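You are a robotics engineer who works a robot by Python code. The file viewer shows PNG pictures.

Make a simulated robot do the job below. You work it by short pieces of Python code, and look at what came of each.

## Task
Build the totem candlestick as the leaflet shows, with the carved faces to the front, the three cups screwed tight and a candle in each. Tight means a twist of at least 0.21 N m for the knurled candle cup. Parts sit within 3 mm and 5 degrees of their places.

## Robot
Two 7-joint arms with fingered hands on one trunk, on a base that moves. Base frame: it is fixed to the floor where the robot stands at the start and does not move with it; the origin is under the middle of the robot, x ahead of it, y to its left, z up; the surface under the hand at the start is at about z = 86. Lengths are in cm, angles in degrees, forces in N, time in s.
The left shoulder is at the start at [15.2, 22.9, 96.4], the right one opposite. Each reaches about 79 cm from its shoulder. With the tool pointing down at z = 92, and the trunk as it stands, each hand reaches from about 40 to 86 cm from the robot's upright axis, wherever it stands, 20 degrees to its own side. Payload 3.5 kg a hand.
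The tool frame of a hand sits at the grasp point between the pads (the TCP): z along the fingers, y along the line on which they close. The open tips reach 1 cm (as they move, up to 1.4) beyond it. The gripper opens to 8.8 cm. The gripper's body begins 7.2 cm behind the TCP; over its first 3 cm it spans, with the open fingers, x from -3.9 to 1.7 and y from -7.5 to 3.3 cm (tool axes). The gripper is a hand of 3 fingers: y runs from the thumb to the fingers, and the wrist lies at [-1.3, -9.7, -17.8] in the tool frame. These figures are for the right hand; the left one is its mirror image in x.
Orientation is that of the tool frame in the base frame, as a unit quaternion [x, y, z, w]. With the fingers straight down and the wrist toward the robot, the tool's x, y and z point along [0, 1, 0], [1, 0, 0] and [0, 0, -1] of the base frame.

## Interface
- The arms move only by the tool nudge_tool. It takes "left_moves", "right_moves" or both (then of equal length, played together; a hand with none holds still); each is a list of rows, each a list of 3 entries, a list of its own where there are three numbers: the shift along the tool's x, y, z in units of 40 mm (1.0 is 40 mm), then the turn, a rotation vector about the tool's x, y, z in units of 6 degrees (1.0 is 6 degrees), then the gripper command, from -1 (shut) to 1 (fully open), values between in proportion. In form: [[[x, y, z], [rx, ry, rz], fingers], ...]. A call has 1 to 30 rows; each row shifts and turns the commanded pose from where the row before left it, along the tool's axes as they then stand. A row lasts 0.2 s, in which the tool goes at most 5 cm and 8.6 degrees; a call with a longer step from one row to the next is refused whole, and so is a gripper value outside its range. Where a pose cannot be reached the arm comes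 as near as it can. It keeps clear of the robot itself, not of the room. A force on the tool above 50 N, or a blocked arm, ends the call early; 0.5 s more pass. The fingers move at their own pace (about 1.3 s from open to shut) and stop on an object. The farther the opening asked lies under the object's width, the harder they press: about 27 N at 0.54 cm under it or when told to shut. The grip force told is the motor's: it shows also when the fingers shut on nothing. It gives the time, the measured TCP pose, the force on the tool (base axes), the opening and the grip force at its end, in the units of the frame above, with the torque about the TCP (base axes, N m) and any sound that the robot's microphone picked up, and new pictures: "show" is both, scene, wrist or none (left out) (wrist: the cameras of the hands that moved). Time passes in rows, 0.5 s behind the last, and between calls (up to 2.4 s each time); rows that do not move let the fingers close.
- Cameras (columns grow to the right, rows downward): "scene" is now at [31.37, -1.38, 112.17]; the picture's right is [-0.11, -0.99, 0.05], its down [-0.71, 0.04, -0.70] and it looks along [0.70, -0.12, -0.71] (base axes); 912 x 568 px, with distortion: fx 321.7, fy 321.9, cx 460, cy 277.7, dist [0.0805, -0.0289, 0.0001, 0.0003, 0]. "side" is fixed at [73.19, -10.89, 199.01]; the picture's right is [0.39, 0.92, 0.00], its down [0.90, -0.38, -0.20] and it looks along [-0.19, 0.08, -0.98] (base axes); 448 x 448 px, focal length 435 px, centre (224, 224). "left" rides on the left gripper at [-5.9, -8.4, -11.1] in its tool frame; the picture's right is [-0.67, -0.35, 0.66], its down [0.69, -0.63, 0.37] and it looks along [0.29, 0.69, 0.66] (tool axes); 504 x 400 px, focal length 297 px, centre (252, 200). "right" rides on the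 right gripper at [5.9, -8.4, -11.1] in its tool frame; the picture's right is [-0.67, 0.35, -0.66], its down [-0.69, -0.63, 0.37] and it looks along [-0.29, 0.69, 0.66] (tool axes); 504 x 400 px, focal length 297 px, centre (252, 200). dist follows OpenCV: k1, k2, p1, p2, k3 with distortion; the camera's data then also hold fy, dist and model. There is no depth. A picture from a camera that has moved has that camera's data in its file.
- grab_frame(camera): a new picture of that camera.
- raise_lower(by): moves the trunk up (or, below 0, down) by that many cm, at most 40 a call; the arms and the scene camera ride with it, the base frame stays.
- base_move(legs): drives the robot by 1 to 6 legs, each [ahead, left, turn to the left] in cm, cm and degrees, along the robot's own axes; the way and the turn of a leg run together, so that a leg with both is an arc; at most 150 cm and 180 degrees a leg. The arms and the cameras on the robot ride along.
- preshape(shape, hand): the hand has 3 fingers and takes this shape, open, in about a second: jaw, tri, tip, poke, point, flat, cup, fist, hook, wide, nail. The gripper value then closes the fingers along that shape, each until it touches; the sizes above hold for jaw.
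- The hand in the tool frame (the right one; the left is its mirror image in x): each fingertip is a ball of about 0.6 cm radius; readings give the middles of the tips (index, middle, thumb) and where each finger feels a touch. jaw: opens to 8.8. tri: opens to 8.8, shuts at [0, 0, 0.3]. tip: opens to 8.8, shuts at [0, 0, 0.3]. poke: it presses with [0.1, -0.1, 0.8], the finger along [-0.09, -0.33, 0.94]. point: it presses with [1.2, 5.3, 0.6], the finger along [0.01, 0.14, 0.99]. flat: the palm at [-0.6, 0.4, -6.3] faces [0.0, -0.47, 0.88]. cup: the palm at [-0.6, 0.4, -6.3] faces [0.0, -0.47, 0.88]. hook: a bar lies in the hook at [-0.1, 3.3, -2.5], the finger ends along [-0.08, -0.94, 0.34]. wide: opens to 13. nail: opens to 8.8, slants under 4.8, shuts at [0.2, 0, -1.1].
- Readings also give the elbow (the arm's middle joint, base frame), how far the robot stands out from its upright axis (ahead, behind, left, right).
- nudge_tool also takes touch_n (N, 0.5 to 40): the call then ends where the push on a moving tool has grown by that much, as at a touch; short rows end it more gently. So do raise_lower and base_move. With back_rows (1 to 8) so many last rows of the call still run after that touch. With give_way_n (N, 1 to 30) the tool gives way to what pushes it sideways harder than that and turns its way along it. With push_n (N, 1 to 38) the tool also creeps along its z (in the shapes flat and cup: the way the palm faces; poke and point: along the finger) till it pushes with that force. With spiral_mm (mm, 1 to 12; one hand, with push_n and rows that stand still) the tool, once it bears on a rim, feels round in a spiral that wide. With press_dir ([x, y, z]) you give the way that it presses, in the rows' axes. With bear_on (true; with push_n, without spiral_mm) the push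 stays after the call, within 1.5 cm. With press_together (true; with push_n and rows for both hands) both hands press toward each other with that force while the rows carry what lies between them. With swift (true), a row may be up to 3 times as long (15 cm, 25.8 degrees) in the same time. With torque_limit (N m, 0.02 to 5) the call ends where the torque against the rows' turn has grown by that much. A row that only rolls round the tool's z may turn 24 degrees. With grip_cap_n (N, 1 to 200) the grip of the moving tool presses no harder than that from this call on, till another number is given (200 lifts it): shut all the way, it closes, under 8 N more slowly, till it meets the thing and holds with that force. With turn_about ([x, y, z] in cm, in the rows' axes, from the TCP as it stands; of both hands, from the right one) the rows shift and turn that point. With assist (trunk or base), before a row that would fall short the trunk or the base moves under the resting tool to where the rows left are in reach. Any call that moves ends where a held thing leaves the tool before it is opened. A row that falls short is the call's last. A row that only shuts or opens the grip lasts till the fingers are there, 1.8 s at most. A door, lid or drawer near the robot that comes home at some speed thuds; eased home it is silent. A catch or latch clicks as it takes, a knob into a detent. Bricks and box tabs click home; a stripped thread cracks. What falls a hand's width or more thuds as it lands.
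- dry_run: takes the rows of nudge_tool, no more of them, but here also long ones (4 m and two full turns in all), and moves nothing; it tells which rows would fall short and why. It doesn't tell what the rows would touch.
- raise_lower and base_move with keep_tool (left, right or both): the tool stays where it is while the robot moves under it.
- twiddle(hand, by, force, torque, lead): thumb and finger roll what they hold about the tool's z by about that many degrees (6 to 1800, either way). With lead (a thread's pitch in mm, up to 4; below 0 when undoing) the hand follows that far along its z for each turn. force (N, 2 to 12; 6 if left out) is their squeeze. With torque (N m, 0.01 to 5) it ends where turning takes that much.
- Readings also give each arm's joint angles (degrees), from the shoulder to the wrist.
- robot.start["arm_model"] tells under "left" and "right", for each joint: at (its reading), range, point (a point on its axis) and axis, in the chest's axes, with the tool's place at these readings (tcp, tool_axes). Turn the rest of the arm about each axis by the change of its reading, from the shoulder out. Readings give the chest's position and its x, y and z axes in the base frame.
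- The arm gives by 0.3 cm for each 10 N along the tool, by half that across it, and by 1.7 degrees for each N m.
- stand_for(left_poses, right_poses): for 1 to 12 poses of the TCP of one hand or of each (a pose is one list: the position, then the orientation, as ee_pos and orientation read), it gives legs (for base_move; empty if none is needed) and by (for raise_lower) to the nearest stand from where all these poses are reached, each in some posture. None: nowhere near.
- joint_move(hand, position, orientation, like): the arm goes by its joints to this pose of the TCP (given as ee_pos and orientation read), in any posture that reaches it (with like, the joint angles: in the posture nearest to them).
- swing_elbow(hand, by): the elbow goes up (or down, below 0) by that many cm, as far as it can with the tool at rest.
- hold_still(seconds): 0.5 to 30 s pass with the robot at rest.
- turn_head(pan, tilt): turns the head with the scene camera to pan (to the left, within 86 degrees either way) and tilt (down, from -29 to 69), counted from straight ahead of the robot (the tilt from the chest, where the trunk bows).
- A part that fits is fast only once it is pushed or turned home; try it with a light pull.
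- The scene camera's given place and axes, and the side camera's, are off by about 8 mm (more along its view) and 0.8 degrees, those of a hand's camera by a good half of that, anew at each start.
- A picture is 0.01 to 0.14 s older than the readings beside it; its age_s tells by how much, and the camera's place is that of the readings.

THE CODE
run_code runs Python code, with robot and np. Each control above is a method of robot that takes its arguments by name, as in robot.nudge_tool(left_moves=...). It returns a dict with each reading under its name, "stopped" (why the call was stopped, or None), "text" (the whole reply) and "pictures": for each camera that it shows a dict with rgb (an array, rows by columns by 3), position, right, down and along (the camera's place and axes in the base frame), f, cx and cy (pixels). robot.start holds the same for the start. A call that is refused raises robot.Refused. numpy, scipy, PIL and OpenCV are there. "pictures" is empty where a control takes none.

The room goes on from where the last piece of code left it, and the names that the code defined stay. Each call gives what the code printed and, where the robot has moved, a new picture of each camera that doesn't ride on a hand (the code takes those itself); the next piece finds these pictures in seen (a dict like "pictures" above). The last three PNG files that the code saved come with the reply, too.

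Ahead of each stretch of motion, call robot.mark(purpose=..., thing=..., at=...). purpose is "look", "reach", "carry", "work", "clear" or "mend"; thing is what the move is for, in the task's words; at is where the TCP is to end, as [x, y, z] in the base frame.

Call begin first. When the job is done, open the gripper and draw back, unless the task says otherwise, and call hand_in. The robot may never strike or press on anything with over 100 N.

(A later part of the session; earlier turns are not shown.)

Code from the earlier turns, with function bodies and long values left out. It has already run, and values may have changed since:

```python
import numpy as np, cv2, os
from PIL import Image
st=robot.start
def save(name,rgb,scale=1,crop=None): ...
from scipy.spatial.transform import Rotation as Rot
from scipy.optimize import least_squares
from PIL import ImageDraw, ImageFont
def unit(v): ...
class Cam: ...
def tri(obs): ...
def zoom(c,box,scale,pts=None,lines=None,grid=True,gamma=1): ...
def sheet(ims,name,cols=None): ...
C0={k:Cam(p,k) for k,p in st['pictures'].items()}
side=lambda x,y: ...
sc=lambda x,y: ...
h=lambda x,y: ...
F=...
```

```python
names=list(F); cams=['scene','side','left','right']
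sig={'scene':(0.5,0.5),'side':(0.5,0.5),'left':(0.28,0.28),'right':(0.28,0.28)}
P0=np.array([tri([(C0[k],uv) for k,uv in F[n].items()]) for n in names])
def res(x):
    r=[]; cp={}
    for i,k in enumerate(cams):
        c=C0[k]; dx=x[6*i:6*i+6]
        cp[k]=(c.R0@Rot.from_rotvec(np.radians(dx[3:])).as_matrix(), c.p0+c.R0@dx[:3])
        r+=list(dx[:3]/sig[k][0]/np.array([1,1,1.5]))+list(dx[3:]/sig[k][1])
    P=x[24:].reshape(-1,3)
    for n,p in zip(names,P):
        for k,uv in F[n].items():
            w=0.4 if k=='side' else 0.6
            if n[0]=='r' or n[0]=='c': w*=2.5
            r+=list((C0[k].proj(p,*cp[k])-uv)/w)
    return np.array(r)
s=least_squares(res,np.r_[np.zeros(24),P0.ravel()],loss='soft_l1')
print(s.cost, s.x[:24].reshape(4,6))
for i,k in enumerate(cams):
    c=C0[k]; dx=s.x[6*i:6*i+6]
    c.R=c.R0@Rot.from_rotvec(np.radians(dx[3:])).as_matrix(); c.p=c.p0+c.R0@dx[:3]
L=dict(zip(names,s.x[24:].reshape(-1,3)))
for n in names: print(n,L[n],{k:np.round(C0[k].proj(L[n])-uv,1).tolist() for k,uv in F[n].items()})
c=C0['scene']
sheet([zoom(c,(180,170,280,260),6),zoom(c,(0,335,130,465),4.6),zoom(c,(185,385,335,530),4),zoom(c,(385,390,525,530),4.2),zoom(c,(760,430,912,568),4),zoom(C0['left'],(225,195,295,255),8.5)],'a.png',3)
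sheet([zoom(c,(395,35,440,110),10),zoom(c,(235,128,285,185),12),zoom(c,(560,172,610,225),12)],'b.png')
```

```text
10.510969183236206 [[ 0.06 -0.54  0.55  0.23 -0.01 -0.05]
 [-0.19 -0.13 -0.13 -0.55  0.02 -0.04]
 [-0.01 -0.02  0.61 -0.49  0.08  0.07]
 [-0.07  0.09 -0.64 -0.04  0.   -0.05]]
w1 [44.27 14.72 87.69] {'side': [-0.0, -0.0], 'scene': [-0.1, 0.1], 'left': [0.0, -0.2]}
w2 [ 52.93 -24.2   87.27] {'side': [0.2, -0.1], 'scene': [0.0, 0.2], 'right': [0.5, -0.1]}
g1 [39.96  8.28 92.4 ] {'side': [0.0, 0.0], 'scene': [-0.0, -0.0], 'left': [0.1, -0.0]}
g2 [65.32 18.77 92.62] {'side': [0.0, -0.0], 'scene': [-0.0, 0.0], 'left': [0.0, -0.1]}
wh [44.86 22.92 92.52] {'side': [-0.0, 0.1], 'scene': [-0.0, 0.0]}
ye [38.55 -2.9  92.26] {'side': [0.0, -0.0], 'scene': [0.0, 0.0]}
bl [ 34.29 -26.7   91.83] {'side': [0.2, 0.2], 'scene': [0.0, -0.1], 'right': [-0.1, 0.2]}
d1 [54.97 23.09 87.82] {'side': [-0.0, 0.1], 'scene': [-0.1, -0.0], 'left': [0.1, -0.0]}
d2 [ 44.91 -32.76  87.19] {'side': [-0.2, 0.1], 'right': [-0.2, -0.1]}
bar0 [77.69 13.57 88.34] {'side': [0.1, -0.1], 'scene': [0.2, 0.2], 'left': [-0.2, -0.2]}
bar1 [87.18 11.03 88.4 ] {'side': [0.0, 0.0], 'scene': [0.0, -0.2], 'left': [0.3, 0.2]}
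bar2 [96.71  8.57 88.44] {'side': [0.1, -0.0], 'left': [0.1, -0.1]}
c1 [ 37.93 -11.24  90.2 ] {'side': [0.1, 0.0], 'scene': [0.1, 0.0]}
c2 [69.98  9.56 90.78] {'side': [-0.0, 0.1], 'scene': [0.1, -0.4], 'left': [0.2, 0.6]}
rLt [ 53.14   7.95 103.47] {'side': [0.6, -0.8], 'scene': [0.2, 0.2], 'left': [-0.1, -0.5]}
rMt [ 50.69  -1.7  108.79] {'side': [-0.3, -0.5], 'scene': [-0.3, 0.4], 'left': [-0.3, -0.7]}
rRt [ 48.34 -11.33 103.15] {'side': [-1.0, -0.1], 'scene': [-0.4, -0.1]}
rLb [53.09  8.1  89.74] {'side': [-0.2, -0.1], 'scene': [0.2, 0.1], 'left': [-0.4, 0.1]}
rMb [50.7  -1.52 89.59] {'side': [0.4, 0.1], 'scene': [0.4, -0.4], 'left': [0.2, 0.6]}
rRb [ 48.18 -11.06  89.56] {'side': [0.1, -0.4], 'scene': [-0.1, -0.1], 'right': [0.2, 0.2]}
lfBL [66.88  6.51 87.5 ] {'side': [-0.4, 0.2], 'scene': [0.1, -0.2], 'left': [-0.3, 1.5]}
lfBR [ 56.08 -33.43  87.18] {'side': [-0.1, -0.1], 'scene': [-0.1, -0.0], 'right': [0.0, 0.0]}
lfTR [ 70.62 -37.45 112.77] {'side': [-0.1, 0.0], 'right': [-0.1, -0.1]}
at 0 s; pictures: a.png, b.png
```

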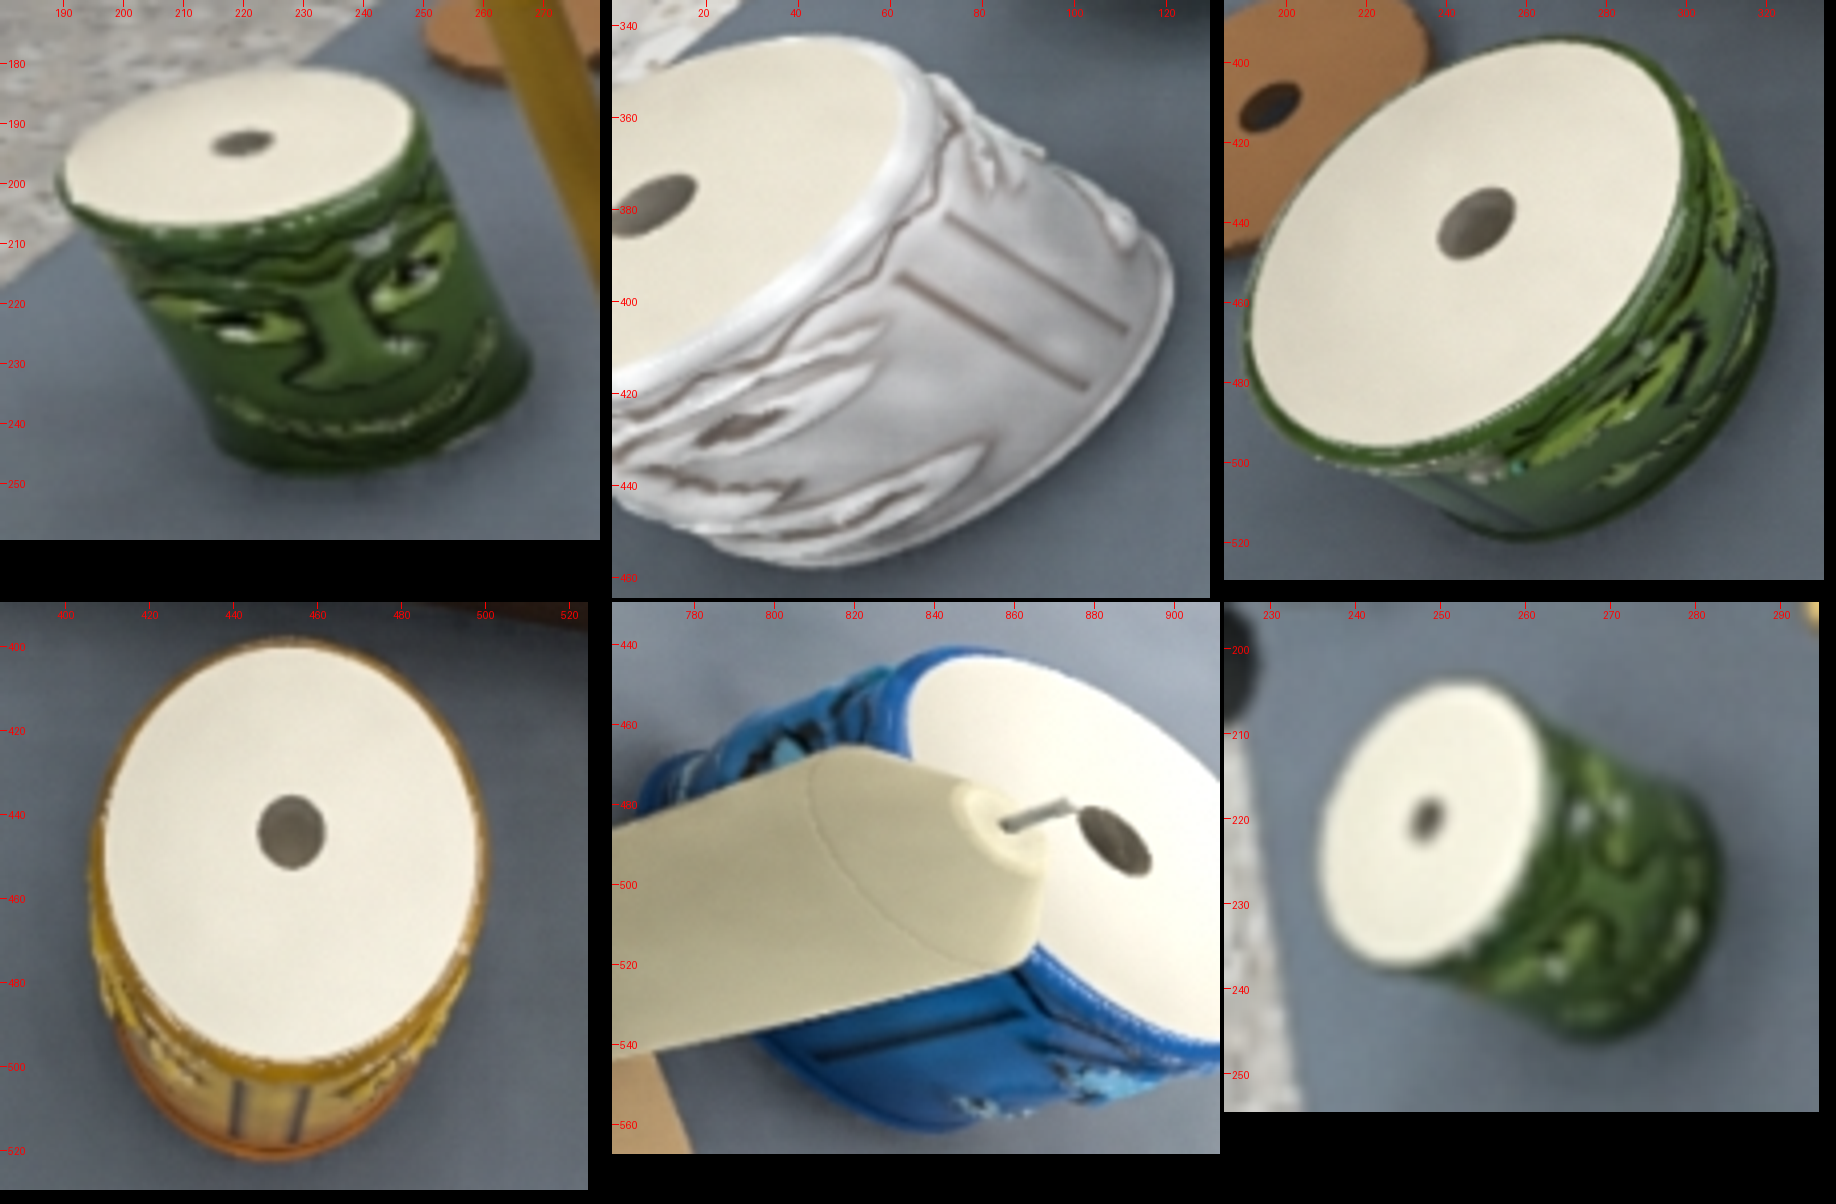

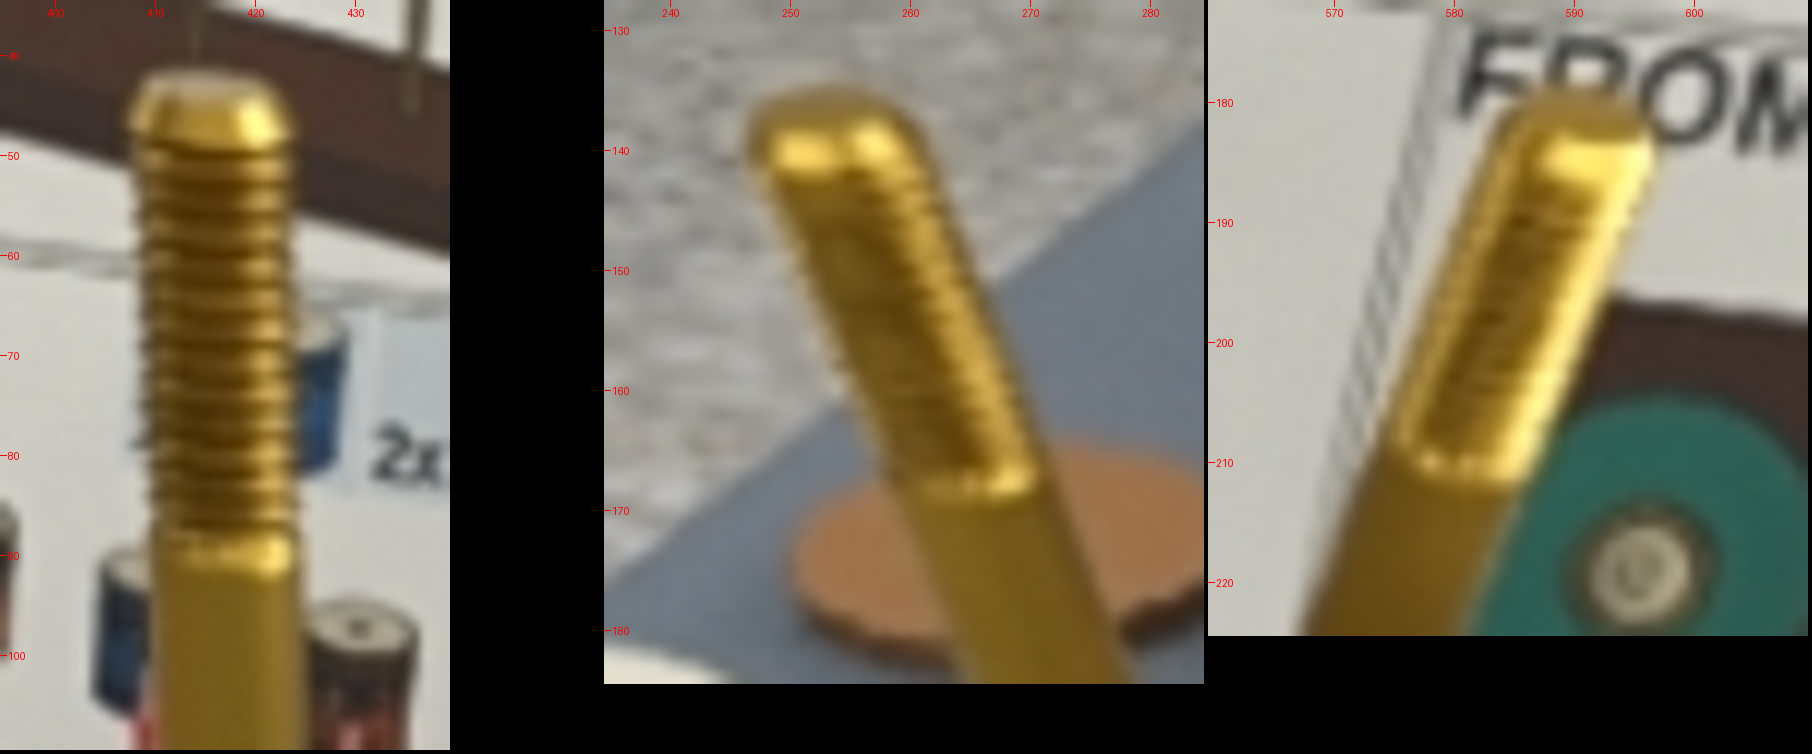

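```python
from scipy.ndimage import map_coordinates, gaussian_filter
def circ(c,r,n=72,nrm=None,a0=0,a1=360):
    a=np.radians(np.linspace(a0,a1,n,endpoint=(a1-a0)<360))
    if nrm is None: e1,e2=np.array([1.,0,0]),np.array([0,1.,0])
    else:
        nrm=unit(nrm); e1=unit(np.array([1.,0,0])-nrm*nrm[0]) if abs(nrm[0])<0.9 else unit(np.array([0,1.,0])-nrm*nrm[1]); e2=np.cross(nrm,e1)
    return np.asarray(c)+r*(np.cos(a)[:,None]*e1+np.sin(a)[:,None]*e2)
def samp(rgb,uv,order=1):
    uv=np.asarray(uv)
    return np.stack([map_coordinates(rgb[...,k].astype(float),[uv[...,1],uv[...,0]],order=order,mode='nearest') for k in range(3)],-1)
def edges(cam,P,srch=3,w=None,closed=True,minG=6):
    # sub-pixel edge points across the projected curve P; w: colour weights, inside minus outside
    uv=cam.proj(P)
    t=(np.roll(uv,-1,0)-np.roll(uv,1,0)) if closed else np.gradient(uv,axis=0)
    n=np.stack([t[:,1],-t[:,0]],1); n/=np.linalg.norm(n,axis=1,keepdims=True)
    if closed and np.mean(np.sum((uv-uv.mean(0))*n,1))<0: n=-n
    s=np.arange(-srch-1,srch+1.01,0.125)
    I=samp(cam.rgb,uv[:,None,:]+s[None,:,None]*n[:,None,:])
    I=gaussian_filter(I,(0,4,0),mode='nearest'); G=np.gradient(I,0.125,axis=1)
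    g=np.linalg.norm(G,axis=2) if w is None else -(G@np.asarray(w,float))
    g[:,:8]=0; g[:,-8:]=0
    k=g.argmax(1); H,W=cam.rgb.shape[:2]
    e=uv+s[k][:,None]*n
    ok=(g.max(1)>minG)&(k>8)&(k<len(s)-9)&(e[:,0]>1)&(e[:,0]<W-2)&(e[:,1]>1)&(e[:,1]<H-2)
    return e[ok]
def circ_res(cam,e,c,r,nrm=(0,0,1),R=None,p=None):
    # pixel distance of edge points e from the circle's image
    R=cam.R if R is None else R; p=cam.p if p is None else p
    nrm=unit(nrm); d=cam.norm(e)@R.T
    X=p+d*(((c-p)@nrm)/(d@nrm))[:,None]; rad=X-c; rr=np.linalg.norm(rad,axis=1,keepdims=True); u=rad/rr
    Q=c+r*u; T=np.cross(nrm,u); q=cam.proj(Q,R,p); t=cam.proj(Q+0.01*T,R,p)-q; t/=np.linalg.norm(t,axis=1,keepdims=True)
    dd=e-q; return np.abs(dd[:,0]*t[:,1]-dd[:,1]*t[:,0])*np.sign(rr[:,0]-r)
def fit_circ(cs,c,r,w=None,fixz=False,fixr=False,srch=(5,3,2),minG=6,n=72):
    c=np.array(c,float)
    for sr in srch:
        E=[edges(k,circ(c,r,n),sr,w,minG=minG) for k in cs]
        def f(x):
            o=[circ_res(k,e,x[:3],x[3]) for k,e in zip(cs,E) if len(e)]
            return np.r_[np.concatenate(o),(x[2]-c[2])*(1e3 if fixz else 0.01),(x[3]-r)*(1e3 if fixr else 0.01)]
        s=least_squares(f,np.r_[c,r],loss='cauchy',f_scale=0.3); c=s.x[:3]; r=s.x[3]
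    return c,r,np.median(np.abs(s.fun)),E
S,SD,LC,RC=C0['scene'],C0['side'],C0['left'],C0['right']
for n,cs in [('g1',[S,SD,LC]),('g2',[S,SD,LC]),('ye',[S,SD]),('wh',[S,SD]),('bl',[S,SD,RC])]:
    c,r,e,_=fit_circ(cs,L[n],2.4,w=(0.3,0.3,0.6)); c2,r2,e2,_=fit_circ([S],c,0.45,w=(-.5,-.5,-.5),fixz=True)
    print(n,c,round(r,3),round(e,2),'hole',c2,round(r2,3),round(e2,2)); L[n]=c
for n,cs in [('w1',[S,SD,LC]),('w2',[S,SD,RC])]:
    c,r,e,_=fit_circ(cs,L[n],2.25,w=(0.7,0,-0.7)); c2,r2,e2,_=fit_circ([S],c,0.45,w=(-.8,-.3,0),fixz=True)
    print(n,c,round(r,3),round(e,2),'hole',c2,round(r2,3),round(e2,2))
for n,cs in [('d1',[S,SD,LC]),('d2',[S,SD,RC])]:
    c,r,e,_=fit_circ(cs,L[n]+[0,0,1],3.5,w=(-0.6,0.8,0),srch=(8,5,3,2)); print(n,c,round(r,3),round(e,2))
def unwrap(cam,top,r=2.5,H=5.2,ppd=2,ppc=45,axis=None,ref=None):
    a=np.radians(np.arange(-180,180,1/ppd)); hh=np.arange(-0.2,H+0.2,1/ppc)
    ax=np.array([0,0,1.]) if axis is None else unit(axis)
    e1=np.array([1.,0,0]) if ref is None else np.asarray(ref,float); e1=unit(e1-ax*(e1@ax)); e2=np.cross(ax,e1)
    N=np.cos(a)[:,None]*e1+np.sin(a)[:,None]*e2
    P=np.asarray(top)+r*N[None]-hh[:,None,None]*ax
    uv=cam.proj(P); I=samp(cam.rgb,uv,3)
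    V=cam.p-P; V/=np.linalg.norm(V,axis=2,keepdims=True); cosv=(V*N[None]).sum(2)
    ok=(cosv>0.03)&(uv[...,0]>0)&(uv[...,0]<cam.rgb.shape[1]-1)&(uv[...,1]>0)&(uv[...,1]<cam.rgb.shape[0]-1)
    I[~ok]=0
    return np.clip(I,0,255),ok
def lab_unwrap(I,txt,ppd=2,gamma=0.7):
    im=Image.fromarray((255*(I/255)**gamma).astype(np.uint8)); d=ImageDraw.Draw(im)
    for a in range(-180,180,10):
        X=(a+180)*ppd; d.line([(X,0),(X,8 if a%30==0 else 4)],fill=(255,0,0))
        if a%30==0: d.text((X-8,9),str(a),fill=(255,255,0))
    d.text((4,im.height-14),txt,fill=(255,255,0)); return im
Uh=np.array([np.cos(np.radians(-14.4)),np.sin(np.radians(-14.4)),0])
ims=[lab_unwrap(unwrap(k,L[n],ref=-Uh)[0],n+' '+k.name) for n,k in [('g1',S),('g1',LC),('g2',S),('g2',LC),('wh',S),('ye',S),('bl',S),('bl',RC)]]
sheet(ims,'a.png',2)
```

```text
g1 [39.98  8.31 92.24] 2.541 0.14 hole [39.98  8.31 92.24] 0.456 0.01
g2 [65.29 18.8  92.58] 2.553 0.13 hole [65.32 18.8  92.58] 0.424 0.01
ye [38.56 -2.96 92.1 ] 2.538 0.13 hole [38.56 -2.96 92.1 ] 0.456 0.01
wh [44.82 22.98 92.16] 2.776 0.21 hole [45.02 23.3  92.16] 0.463 0.01
bl [ 34.26 -26.73  91.85] 2.571 0.13 hole [ 34.23 -26.69  91.85] 0.448 0.12
w1 [44.21 14.73 87.55] 2.375 0.13 hole [44.26 14.77 87.55] 0.447 0.11
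w2 [ 52.93 -24.22  87.14] 2.374 0.13 hole [ 52.99 -24.3   87.14] 0.432 0.0
d1 [55.01 23.14 88.55] 3.668 0.17
d2 [ 44.92 -32.85  87.79] 3.657 0.24
at 0 s; pictures: a.png
```

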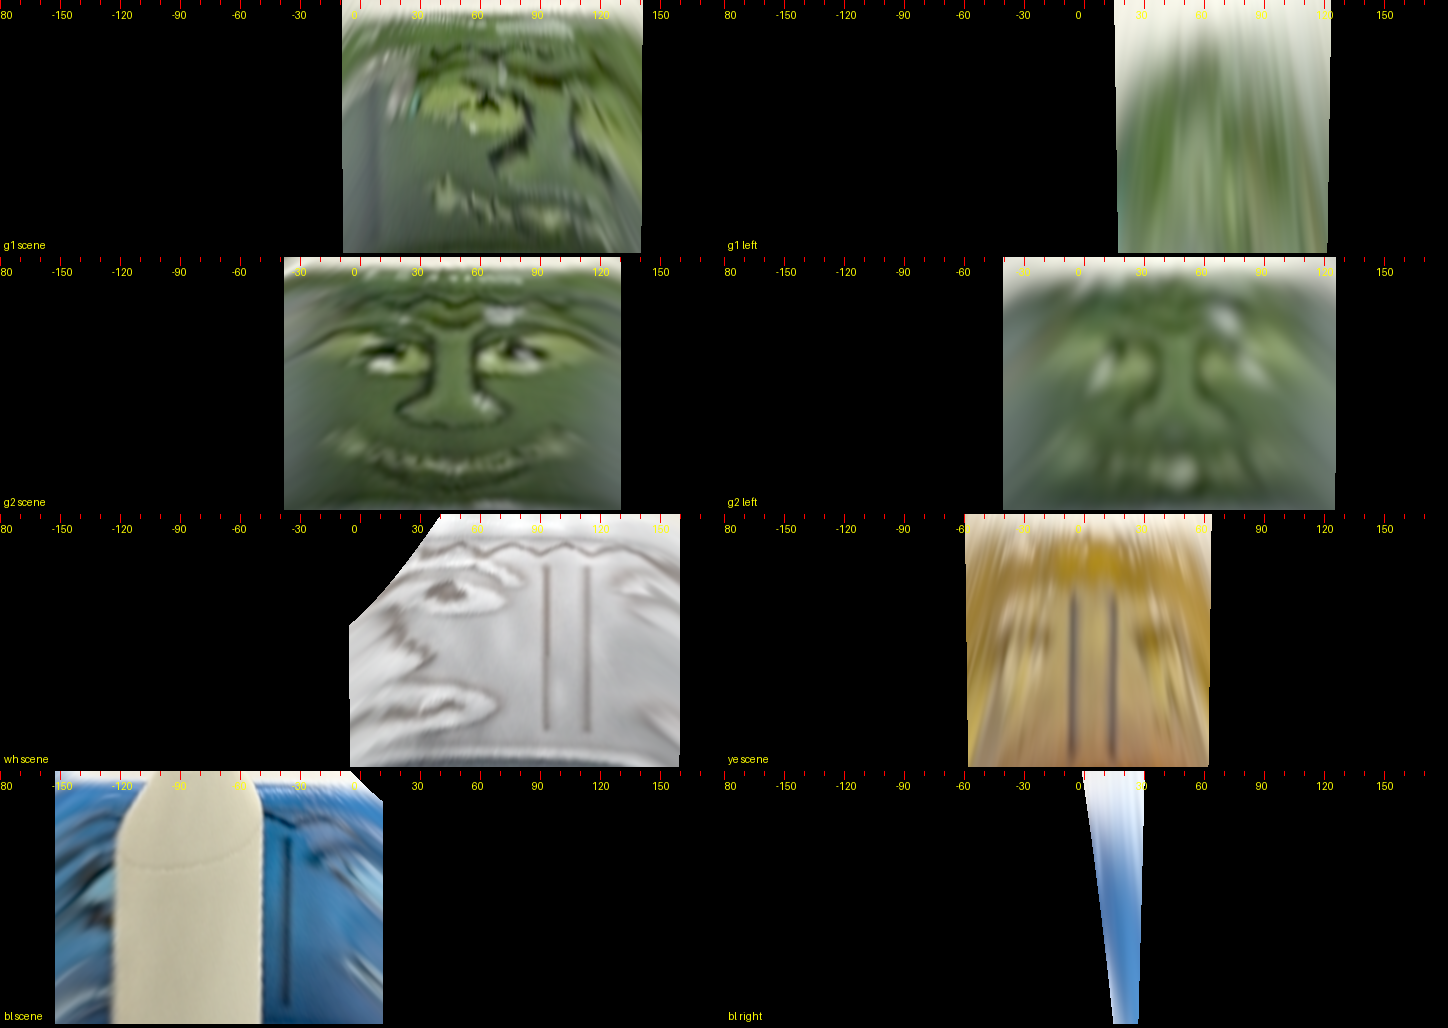

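```python
AM=st['arm_model']
def chest(rd): return np.array(rd['chest position'],float), np.array(rd['chest axes'],float).T
def rotm(ax,a):
    K=np.array([[0,-ax[2],ax[1]],[ax[2],0,-ax[0]],[-ax[1],ax[0],0]]); return np.eye(3)+np.sin(a)*K+(1-np.cos(a))*K@K
_M={h_:dict(at=np.array(m['at']),pt=np.array(m['point']),ax=np.array([unit(a) for a in m['axis']]),tcp=np.array(m['tcp']),R=np.array(m['tool_axes']).T,rg=np.array(m['range'])) for h_,m in AM.items()}
def fk(hand,q,ch,jac=False):
    m=_M[hand]; R=ch[1].copy(); t=ch[0].copy(); pts=[]; axs=[]
    for i in range(7):
        pts.append(R@m['pt'][i]+t); axs.append(R@m['ax'][i])
        Ri=rotm(m['ax'][i],np.radians(q[i]-m['at'][i])); t=t+R@(m['pt'][i]-Ri@m['pt'][i]); R=R@Ri
    p=R@m['tcp']+t; Rt=R@m['R']; pts=np.array(pts); axs=np.array(axs)
    if jac: return p,Rt,pts,np.r_[np.cross(axs,p-pts).T,axs.T*20]
    return p,Rt,pts
def ik(hand,p,R,ch,q0,it=80):
    q=np.array(q0,float); rg=_M[hand]['rg']; lo=rg[:,0]+2; hi=rg[:,1]-2
    for k in range(it):
        pp,Rt,pts,J=fk(hand,q,ch,True)
        e=np.r_[p-pp,20*Rot.from_matrix(R@Rt.T).as_rotvec()]
        if np.linalg.norm(e)<0.02: break
        act=np.ones(7)
        for _ in range(2):
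            Jw=J*act; dq=np.degrees(Jw.T@np.linalg.solve(Jw@Jw.T+1.0*np.eye(6),e))
            act=act*~(((q<=lo)&(dq<0))|((q>=hi)&(dq>0)))
        dq*=min(1,15/max(1e-9,np.abs(dq).max())); q=np.clip(q+dq,lo,hi)
    return q,np.linalg.norm(e),pts
def gR(hand,psi,th):
    psi,th=np.radians([psi,th]); y=np.array([np.cos(psi),np.sin(psi),0]); x0=np.array([-np.sin(psi),np.cos(psi),0]); up=np.array([0,0,1.])
    s_=1 if hand=='right' else -1
    x=x0*np.cos(th)+s_*up*np.sin(th); z=-up*np.cos(th)+s_*x0*np.sin(th)
    return np.array([x,y,z]).T
def pose7(p,R): return [float(v) for v in list(p)+list(Rot.from_matrix(R).as_quat())]
ch0=chest(st); ch0=(ch0[0],np.array(st['chest axes']).T)
for hd in ('left','right'):
    print(hd,fk(hd,st[hd+'_joint angles'],ch0)[0],st[hd+'_ee_pos'], fk(hd,st[hd+'_joint angles'],ch0)[2][3],st[hd+'_elbow'])
ch0b=(ch0[0],ch0[1].T); print(fk('left',st['left_joint angles'],ch0b)[0])
ims=[lab_unwrap(unwrap(k,L[n],r=2.68,ref=-Uh)[0],n+' '+k.name) for n,k in [('g1',S),('g2',S),('ye',S),('bl',S)]]
L['wh']=np.array([45.02,23.3,92.16]); ims.append(lab_unwrap(unwrap(S,L['wh'],r=2.68,ref=-Uh)[0],'wh'))
sheet(ims,'a.png',2)
r=robot.stand_for(left_poses=[pose7([78.2,20.4,87.8],gR('left',20,30)),pose7([44.2,14.7,87.8],gR('left',20,30)),pose7([50.7,-1.6,113],gR('left',20,30))],right_poses=[pose7([34.2,-26.7,90],gR('right',-20,30)),pose7([50.7,-1.6,122],gR('right',-20,0))]); print(r)
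for uv in [(80,210),(165,222),(0,252),(75,295),(40,215)]: print(uv,S.onz(uv,22),S.onz(uv,0))
for uv in [(292,88),(200,140),(120,182),(60,210)]: print('counter',uv,S.onz(uv,0))
for uv in [(210,416),(0,440),(212,447)]: print('tab2',SD.onz(uv,87))
print('bin',SD.onz((290,425),40),SD.onz((290,425),0))
```

```text
left [ 44.35   9.19 112.44] [44.82, 9.06, 112.04] [ 30.58  36.48 118.67] [30.44, 36.56, 118.58]
right [ 38.69 -30.86 110.18] [39.05, -30.95, 109.75] [ 17.08 -49.84 108.68] [17.2, -49.68, 108.45]
[ 18.91   9.23 132.38]
{'stopped': None, 'text': 'legs: [[7.5, 15.0, 0.0]]\nby: 10.0', 'legs': [[7.5, 15.0, 0.0]], 'by': 10.0, 'pictures': {}}
(80, 210) [171.71 141.01  22.  ] [205.76 175.79   0.  ]
(165, 222) [161.95 104.54  22.  ] [193.62 130.42   0.  ]
(0, 252) [145.06 152.22  22.  ] [172.62 189.74  -0.  ]
(75, 295) [121.07 112.31  22.  ] [142.77 140.08   0.  ]
(40, 215) [168.55 154.03  22.  ] [201.84 191.98   0.  ]
counter (292, 88) [424.12 120.09   0.  ]
counter (200, 140) [295.84 153.95   0.  ]
counter (120, 182) [235.   172.55   0.  ]
counter (60, 210) [206.09 185.35  -0.  ]
tab2 [ 94.81 -23.8   87.  ]
tab2 [ 80.29 -72.13  87.  ]
tab2 [101.4  -26.01  87.  ]
bin [117.21  -5.08  40.  ] [128.32  -3.59   0.  ]
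at 0 s; pictures: scene, side, a.png
```

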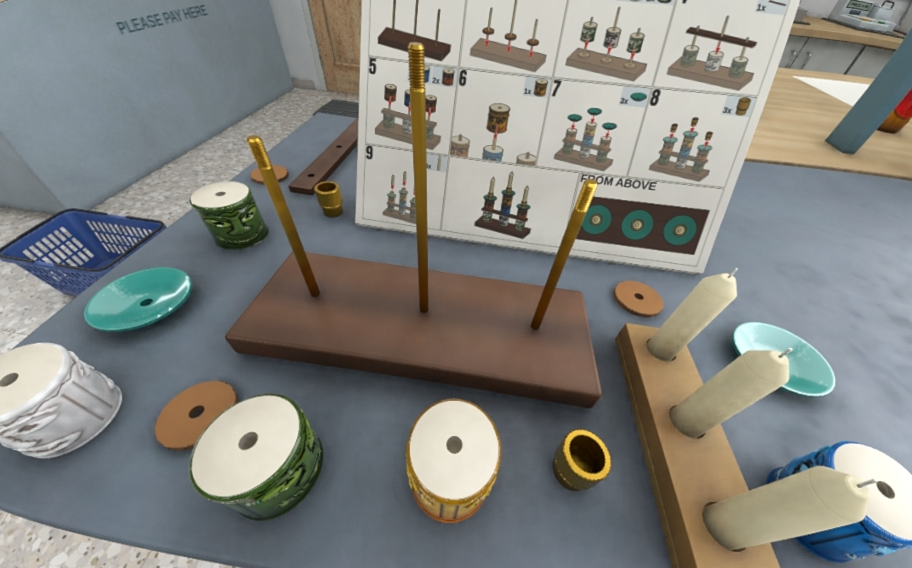

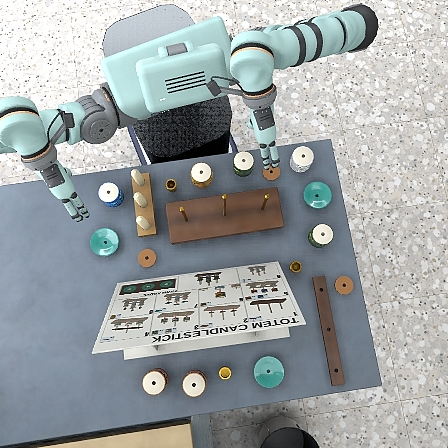

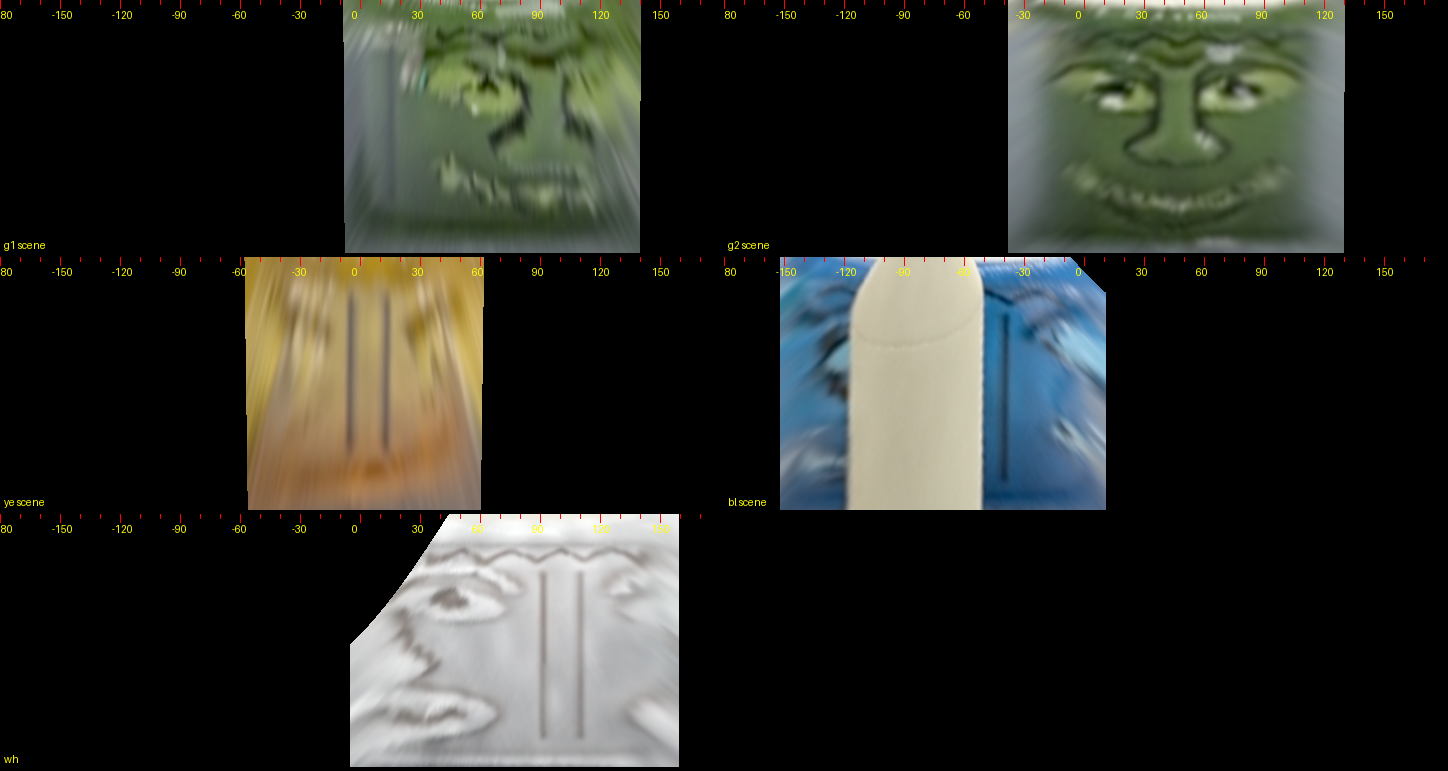

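```python
VIEWS=[]   # every picture with the readings beside it
def addview(p,name,rd,tag):
    c=Cam(p,name); c.rd={k:v for k,v in rd.items() if k not in('pictures','text','arm_model')}; c.tag=tag; VIEWS.append(c); return c
for k,c in C0.items(): c.rd={a:v for a,v in st.items() if a not in('pictures','text','arm_model')}; c.tag='start'; VIEWS.append(c)
robot.mark(purpose='look',thing='leaflet and parts',at=[44.8,9.1,125])
RD=robot.raise_lower(by=13)
print(RD['text'])
def grab(name,tag=''):
    r=robot.grab_frame(camera=name); return addview(r['pictures'][name],name,RD,tag)
C1={k:grab(k,'raised') for k in ('scene','left','right')}
print(C1['scene'].p,C1['scene'].R)
save('a.png',C1['left'].rgb,2); save('b.png',C1['right'].rgb,2)
```

```text
clock: 2.1
left_ee_pos: [44.91, 9.22, 124.8]
left_orientation: [0.706, 0.708, -0.003, -0.001]
left_wrist_force: [0.0, -0.7, 0.2]
left_wrist_torque: [0.01, -0.03, -0.01]
left_gripper_width: 8.76
left_gripper_force: 0.0
left_shape: jaw
left_fingertips: [[-0.53, 4.97, 0.24], [0.83, 5.05, 0.35], [-0.01, -5.01, 0.09]]
left_joint angles: [150.8, 63.6, -88.8, 100.3, 140.1, -107.3, 102.2]
left_elbow: [24.34, 35.96, 134.9]
right_ee_pos: [39.31, -30.86, 122.65]
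right_orientation: [0.708, 0.706, -0.001, -0.001]
right_wrist_force: [0.2, -1.2, -0.5]
right_wrist_torque: [0.01, 0.03, 0.02]
right_gripper_width: 8.75
right_gripper_force: 0.1
right_shape: jaw
right_fingertips: [[0.48, 4.86, 0.26], [-0.89, 4.98, 0.27], [-0.02, -5.05, 0.01]]
right_joint angles: [37.4, 134.0, 10.9, 109.9, 151.0, -89.2, 59.9]
right_elbow: [6.02, -45.37, 130.84]
trunk travel left (down, up): [-18.0, 27.5]
robot x, y, heading: [0.11, 0.27, 0.0]
stands out: [51.4, 23.0, 42.3, 53.5]
chest position: [3.3, -0.15, 110.04]
chest axes: [[0.9797, 0.0002, -0.2003], [0.0, 1.0, 0.0008], [0.2003, -0.0008, 0.9797]]
head pan, tilt: [-7.2, 20.7]
[ 20.21  -1.39 131.93] [[-0.12 -0.53  0.84]
 [-0.99  0.04 -0.12]
 [ 0.02 -0.85 -0.53]]
at 2 s; pictures: scene, side, a.png, b.png
```

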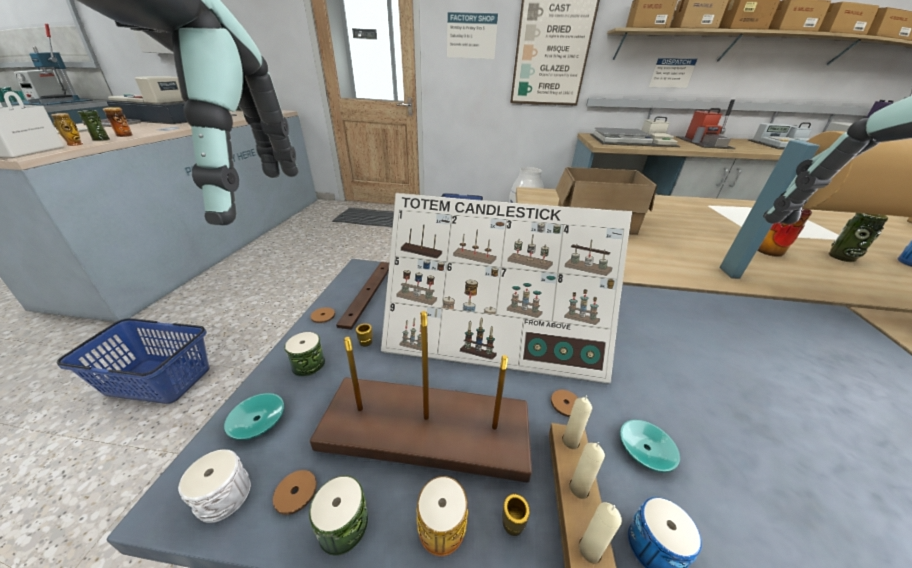

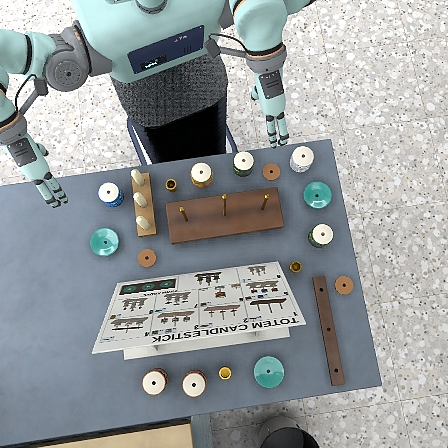

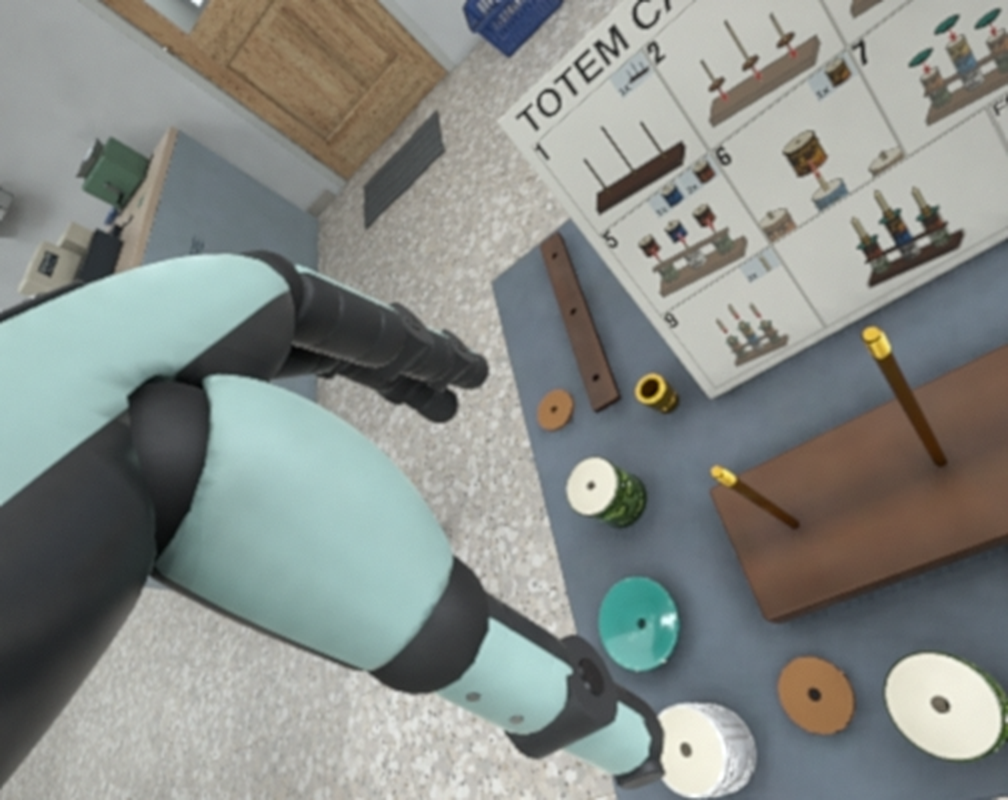

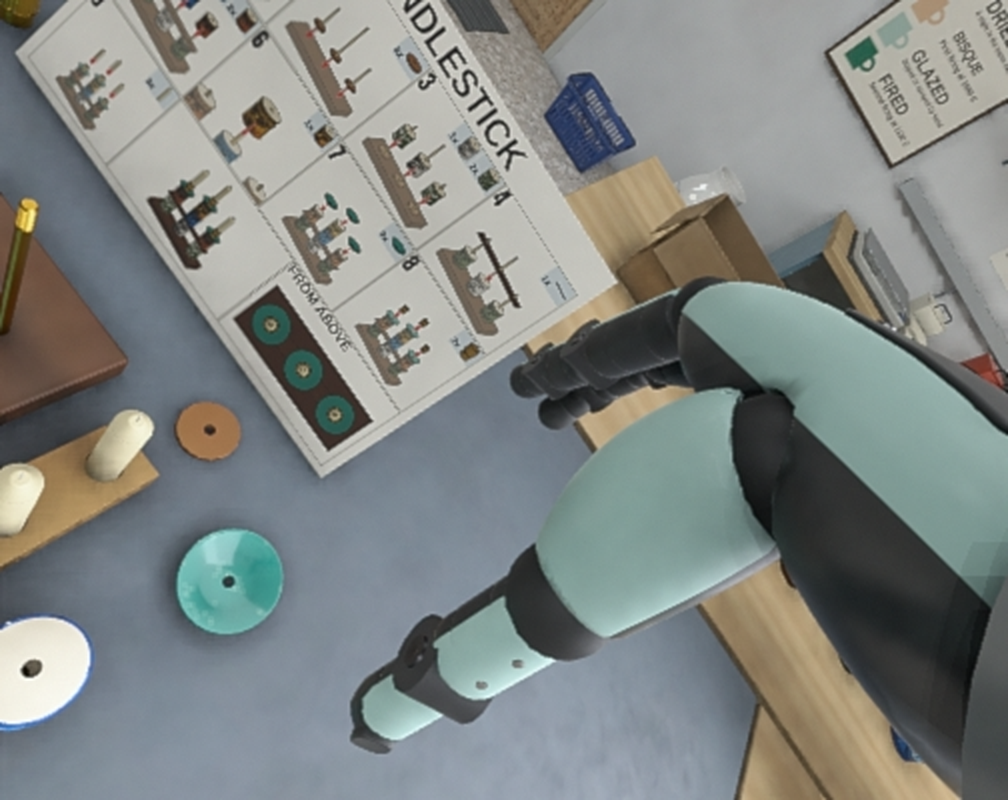

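```python
MOUNT={k:s.x[6*i:6*i+6].copy() for i,k in enumerate(cams)} if len(s.x)>24 else None
def camRp(c,m,dv=None):
    R=c.R0@Rot.from_rotvec(np.radians(m[3:])).as_matrix(); p=c.p0+c.R0@m[:3]
    if dv is not None: p=p+dv[:3]; R=Rot.from_rotvec(np.radians(dv[3:])).as_matrix()@R
    return R,p
def apply_mount(c): c.R,c.p=camRp(c,MOUNT[c.name],getattr(c,'dv',None)); return c
for c in VIEWS: apply_mount(c)
def grab(name,tag=''):
    r=robot.grab_frame(camera=name); return apply_mount(addview(r['pictures'][name],name,RD,tag))
C1['side']=grab('side','raised')
# landmarks: name -> (radius, colour weights)
WH=(0.3,0.3,0.6); WW=(0.7,0,-0.7); WD=(-0.6,0.8,0); WHOLE=(-.5,-.5,-.5)
L['w3']=SD.onz(side(1097,661),87.6); L['r1']=SD.onz(side(335,1052),92.3); L['r2']=SD.onz(side(495,1059),92.3); L['d3']=SD.onz(side(796,1007),88.3); L['c3']=SD.onz(side(620,1012),90.5)
L['d1']=np.array([55.01,23.14,88.55]); L['d2']=np.array([44.92,-32.85,87.79])
def obs_circle(c,P,r,w,srch=(4,2.5,2),minG=6,frac=0.45):
    uv=c.proj(P); H,W=c.rgb.shape[:2]
    if (P-c.p)@c.R[:,2]<3 or not(0<uv[0]<W and 0<uv[1]<H): return None
    rp=r*c.K[0,0]/((P-c.p)@c.R[:,2])
    try: cc,rr,e,E=fit_circ([c],P,r,w=w,fixz=True,srch=[min(a,max(1.5,rp*0.7)) for a in srch],minG=minG,n=60)
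    except Exception as ex: return None
    good=np.sum(np.abs(circ_res(c,E[0],cc,rr))<0.4)
    if good<frac*60 or abs(rr/r-1)>0.2: return None
    return c.proj(cc),rr,e,good
def rod_obs(c,xy,z0,z1,r=0.39,srch=3.5):
    # image of a vertical rod's axis from its two silhouettes
    zs=np.linspace(z0,z1,30); v=unit(np.r_[np.asarray(xy[:2])-c.p[:2],0]); t=np.array([-v[1],v[0],0]); out=[]
    for sg in(1,-1):
        P=np.c_[np.tile(np.asarray(xy[:2])+sg*r*t[:2],(30,1)),zs]
        rp=r*c.K[0,0]/np.linalg.norm(P.mean(0)-c.p)
        e=edges(c,P,min(srch,max(1.5,rp*0.9)),None,closed=False,minG=4)
        if len(e)<10: return None
        d=c.ray(e); k=((np.asarray(xy[:2])-c.p[:2])@v[:2])/(d[:,:2]@v[:2]); X=c.p+d*k[:,None]
        lat=(X[:,:2]-np.asarray(xy[:2]))@t[:2]
        f=least_squares(lambda a:(a[0]+a[1]*(X[:,2]-zs.mean())-lat),[np.median(lat),0],loss='cauchy',f_scale=0.015); out.append((f.x,np.median(np.abs(f.fun))))
    a=(out[0][0]+out[1][0])/2; w=(out[0][0][0]-out[1][0][0])/2
    ends=[np.r_[np.asarray(xy[:2])+t[:2]*(a[0]+a[1]*(z-zs.mean())),z] for z in(z0,z1)]
    return c.proj(np.array(ends)),w,max(out[0][1],out[1][1]),a
OBS=[]  # (view, kind, name, data, sigma px)
def collect(c,names_,verbose=True):
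    o=[]
    for n in names_:
        if n in('g1','g2','ye','bl','r1','r2'): z=obs_circle(c,L[n],2.54,WH)
        elif n=='wh': z=obs_circle(c,L[n],0.45,WHOLE) 
        elif n[0]=='w': z=obs_circle(c,L[n],0.45,(-.8,-.3,0)) if c.name!='side' else obs_circle(c,L[n],2.37,WW)
        elif n[0]=='d': z=obs_circle(c,L[n],3.66,WD)
        elif n[:3]=='bar': z=obs_circle(c,L[n],0.47,WHOLE,minG=3)
        if z is not None: OBS.append((c,'pt',n,z[0],0.25)); o.append((n,np.round(z[0]-c.proj(L[n]),1).tolist(),round(z[1],2)))
    if verbose: print(c.name,c.tag,o)
allp=['g1','g2','ye','bl','wh','r1','r2','w1','w2','w3','d1','d2','d3','bar0','bar1','bar2']
for c in VIEWS:
    if c.name=='side' and c.tag=='start': continue
    collect(c,allp if c.name=='side' else [n for n in allp if n not in('r1','r2','d3')])
for k,n in (('L','rLb'),('M','rMb'),('R','rRb')): L['rod'+k]=L[n].copy()
for c in VIEWS:
    if c.name=='side': continue
    for k in 'LMR':
        for z0,z1 in([(91,100.5)] if k!='M' else [(91,106)]):
            uv=c.proj(np.array([[*L['rod'+k][:2],z0],[*L['rod'+k][:2],z1]]))
            if uv.min()<3 or uv[:,0].max()>c.rgb.shape[1]-3: continue
            z=rod_obs(c,L['rod'+k],z0,z1)
            if z: print(c.name,c.tag,k,round(z[1],3),round(z[2],3),z[3]*[1,57.3]); OBS.append((c,'rod','rod'+k,z[0],0.4))
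```

```text
scene start [('g1', [0.1, -0.1], np.float64(2.54)), ('g2', [0.2, -0.0], np.float64(2.54)), ('ye', [0.0, -0.0], np.float64(2.53)), ('bl', [-0.0, 0.8], np.float64(2.53)), ('wh', [-0.0, -0.0], np.float64(0.46)), ('w1', [0.2, 1.1], np.float64(0.44)), ('w2', [0.0, 0.3], np.float64(0.43)), ('d1', [0.1, -0.1], np.float64(3.67)), ('d2', [0.0, 0.2], np.float64(3.66)), ('bar0', [0.3, 0.6], np.float64(0.43)), ('bar1', [0.3, 0.4], np.float64(0.44))]
right start [('bl', [0.2, -0.0], np.float64(2.57)), ('w2', [-0.1, 0.1], np.float64(0.42)), ('d2', [0.5, -0.6], np.float64(3.7))]
left start [('g1', [0.3, 0.3], np.float64(2.56)), ('g2', [0.1, 0.2], np.float64(2.58)), ('wh', [1.6, -0.1], np.float64(0.48)), ('w1', [0.4, 0.6], np.float64(0.4)), ('d1', [0.2, 0.6], np.float64(3.72)), ('bar0', [0.4, 0.1], np.float64(0.38)), ('bar1', [0.2, 0.1], np.float64(0.4)), ('bar2', [0.3, 0.1], np.float64(0.43))]
scene raised [('g1', [-2.4, -1.1], np.float64(2.55)), ('g2', [-2.1, -0.8], np.float64(2.55)), ('ye', [-2.1, -1.6], np.float64(2.57)), ('bl', [-2.6, -1.4], np.float64(2.55)), ('wh', [-1.2, -1.0], np.float64(0.44)), ('w1', [-2.7, 0.0], np.float64(0.43)), ('w2', [-1.6, -0.9], np.float64(0.41)), ('d1', [-2.5, -0.6], np.float64(3.71)), ('d2', [-2.3, -1.3], np.float64(3.68)), ('bar0', [-1.6, -0.3], np.float64(0.42)), ('bar1', [-1.5, -0.4], np.float64(0.44)), ('bar2', [-1.2, -0.5], np.float64(0.47))]
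left raised [('g1', [-3.2, -2.1], np.float64(2.59)), ('g2', [-2.0, -1.3], np.float64(2.61)), ('wh', [-0.9, -1.4], np.float64(0.4)), ('w1', [-2.5, -1.2], np.float64(0.39)), ('d1', [-2.2, -1.3], np.float64(3.72)), ('bar1', [-1.7, -1.1], np.float64(0.41)), ('bar2', [-1.3, -1.0], np.float64(0.42))]
right raised [('bl', [-1.1, 0.2], np.float64(2.59)), ('w2', [-0.6, -0.1], np.float64(0.41)), ('d2', [-0.2, -0.5], np.float64(3.7))]
side raised [('g1', [0.1, 0.1], np.float64(2.53)), ('g2', [0.0, 0.0], np.float64(2.53)), ('ye', [0.1, -0.0], np.float64(2.56)), ('bl', [-0.0, -0.0], np.float64(2.58)), ('wh', [-1.1, -0.5], np.float64(0.42)), ('r1', [0.2, -0.1], np.float64(2.58)), ('r2', [0.2, 0.0], np.float64(2.58)), ('w1', [0.1, 0.1], np.float64(2.35)), ('w2', [0.0, 0.2], np.float64(2.35)), ('w3', [-0.2, 0.0], np.float64(2.35)), ('d1', [0.1, -0.0], np.float64(3.63)), ('d2', [-0.0, -0.1], np.float64(3.66)), ('d3', [-0.1, 0.3], np.float64(3.66)), ('bar0', [0.0, 0.2], np.float64(0.43)), ('bar1', [0.1, 0.2], np.float64(0.44)), ('bar2', [0.0, 0.1], np.float64(0.43))]
scene start L 0.372 0.004 [-0.1  -0.42]
scene start M 0.378 0.007 [-0.11 -0.62]
scene start R 0.377 0.008 [-0.12 -0.85]
right start R 0.375 0.006 [ 0.05 -0.06]
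left start L 0.351 0.006 [-0.08 -0.1 ]
left start M 0.363 0.004 [-0.12 -0.29]
scene raised L 0.362 0.01 [ 0.12 -0.67]
scene raised M 0.362 0.008 [ 0.14 -0.89]
scene raised R 0.364 0.01 [ 0.16 -0.71]
left raised L 0.338 0.01 [-0.08 -0.23]
left raised M 0.349 0.005 [ 0.07 -0.35]
right raised R 0.214 0.011 [-0.01  0.01]
at 2 s; pictures: none, as the robot has not moved
```

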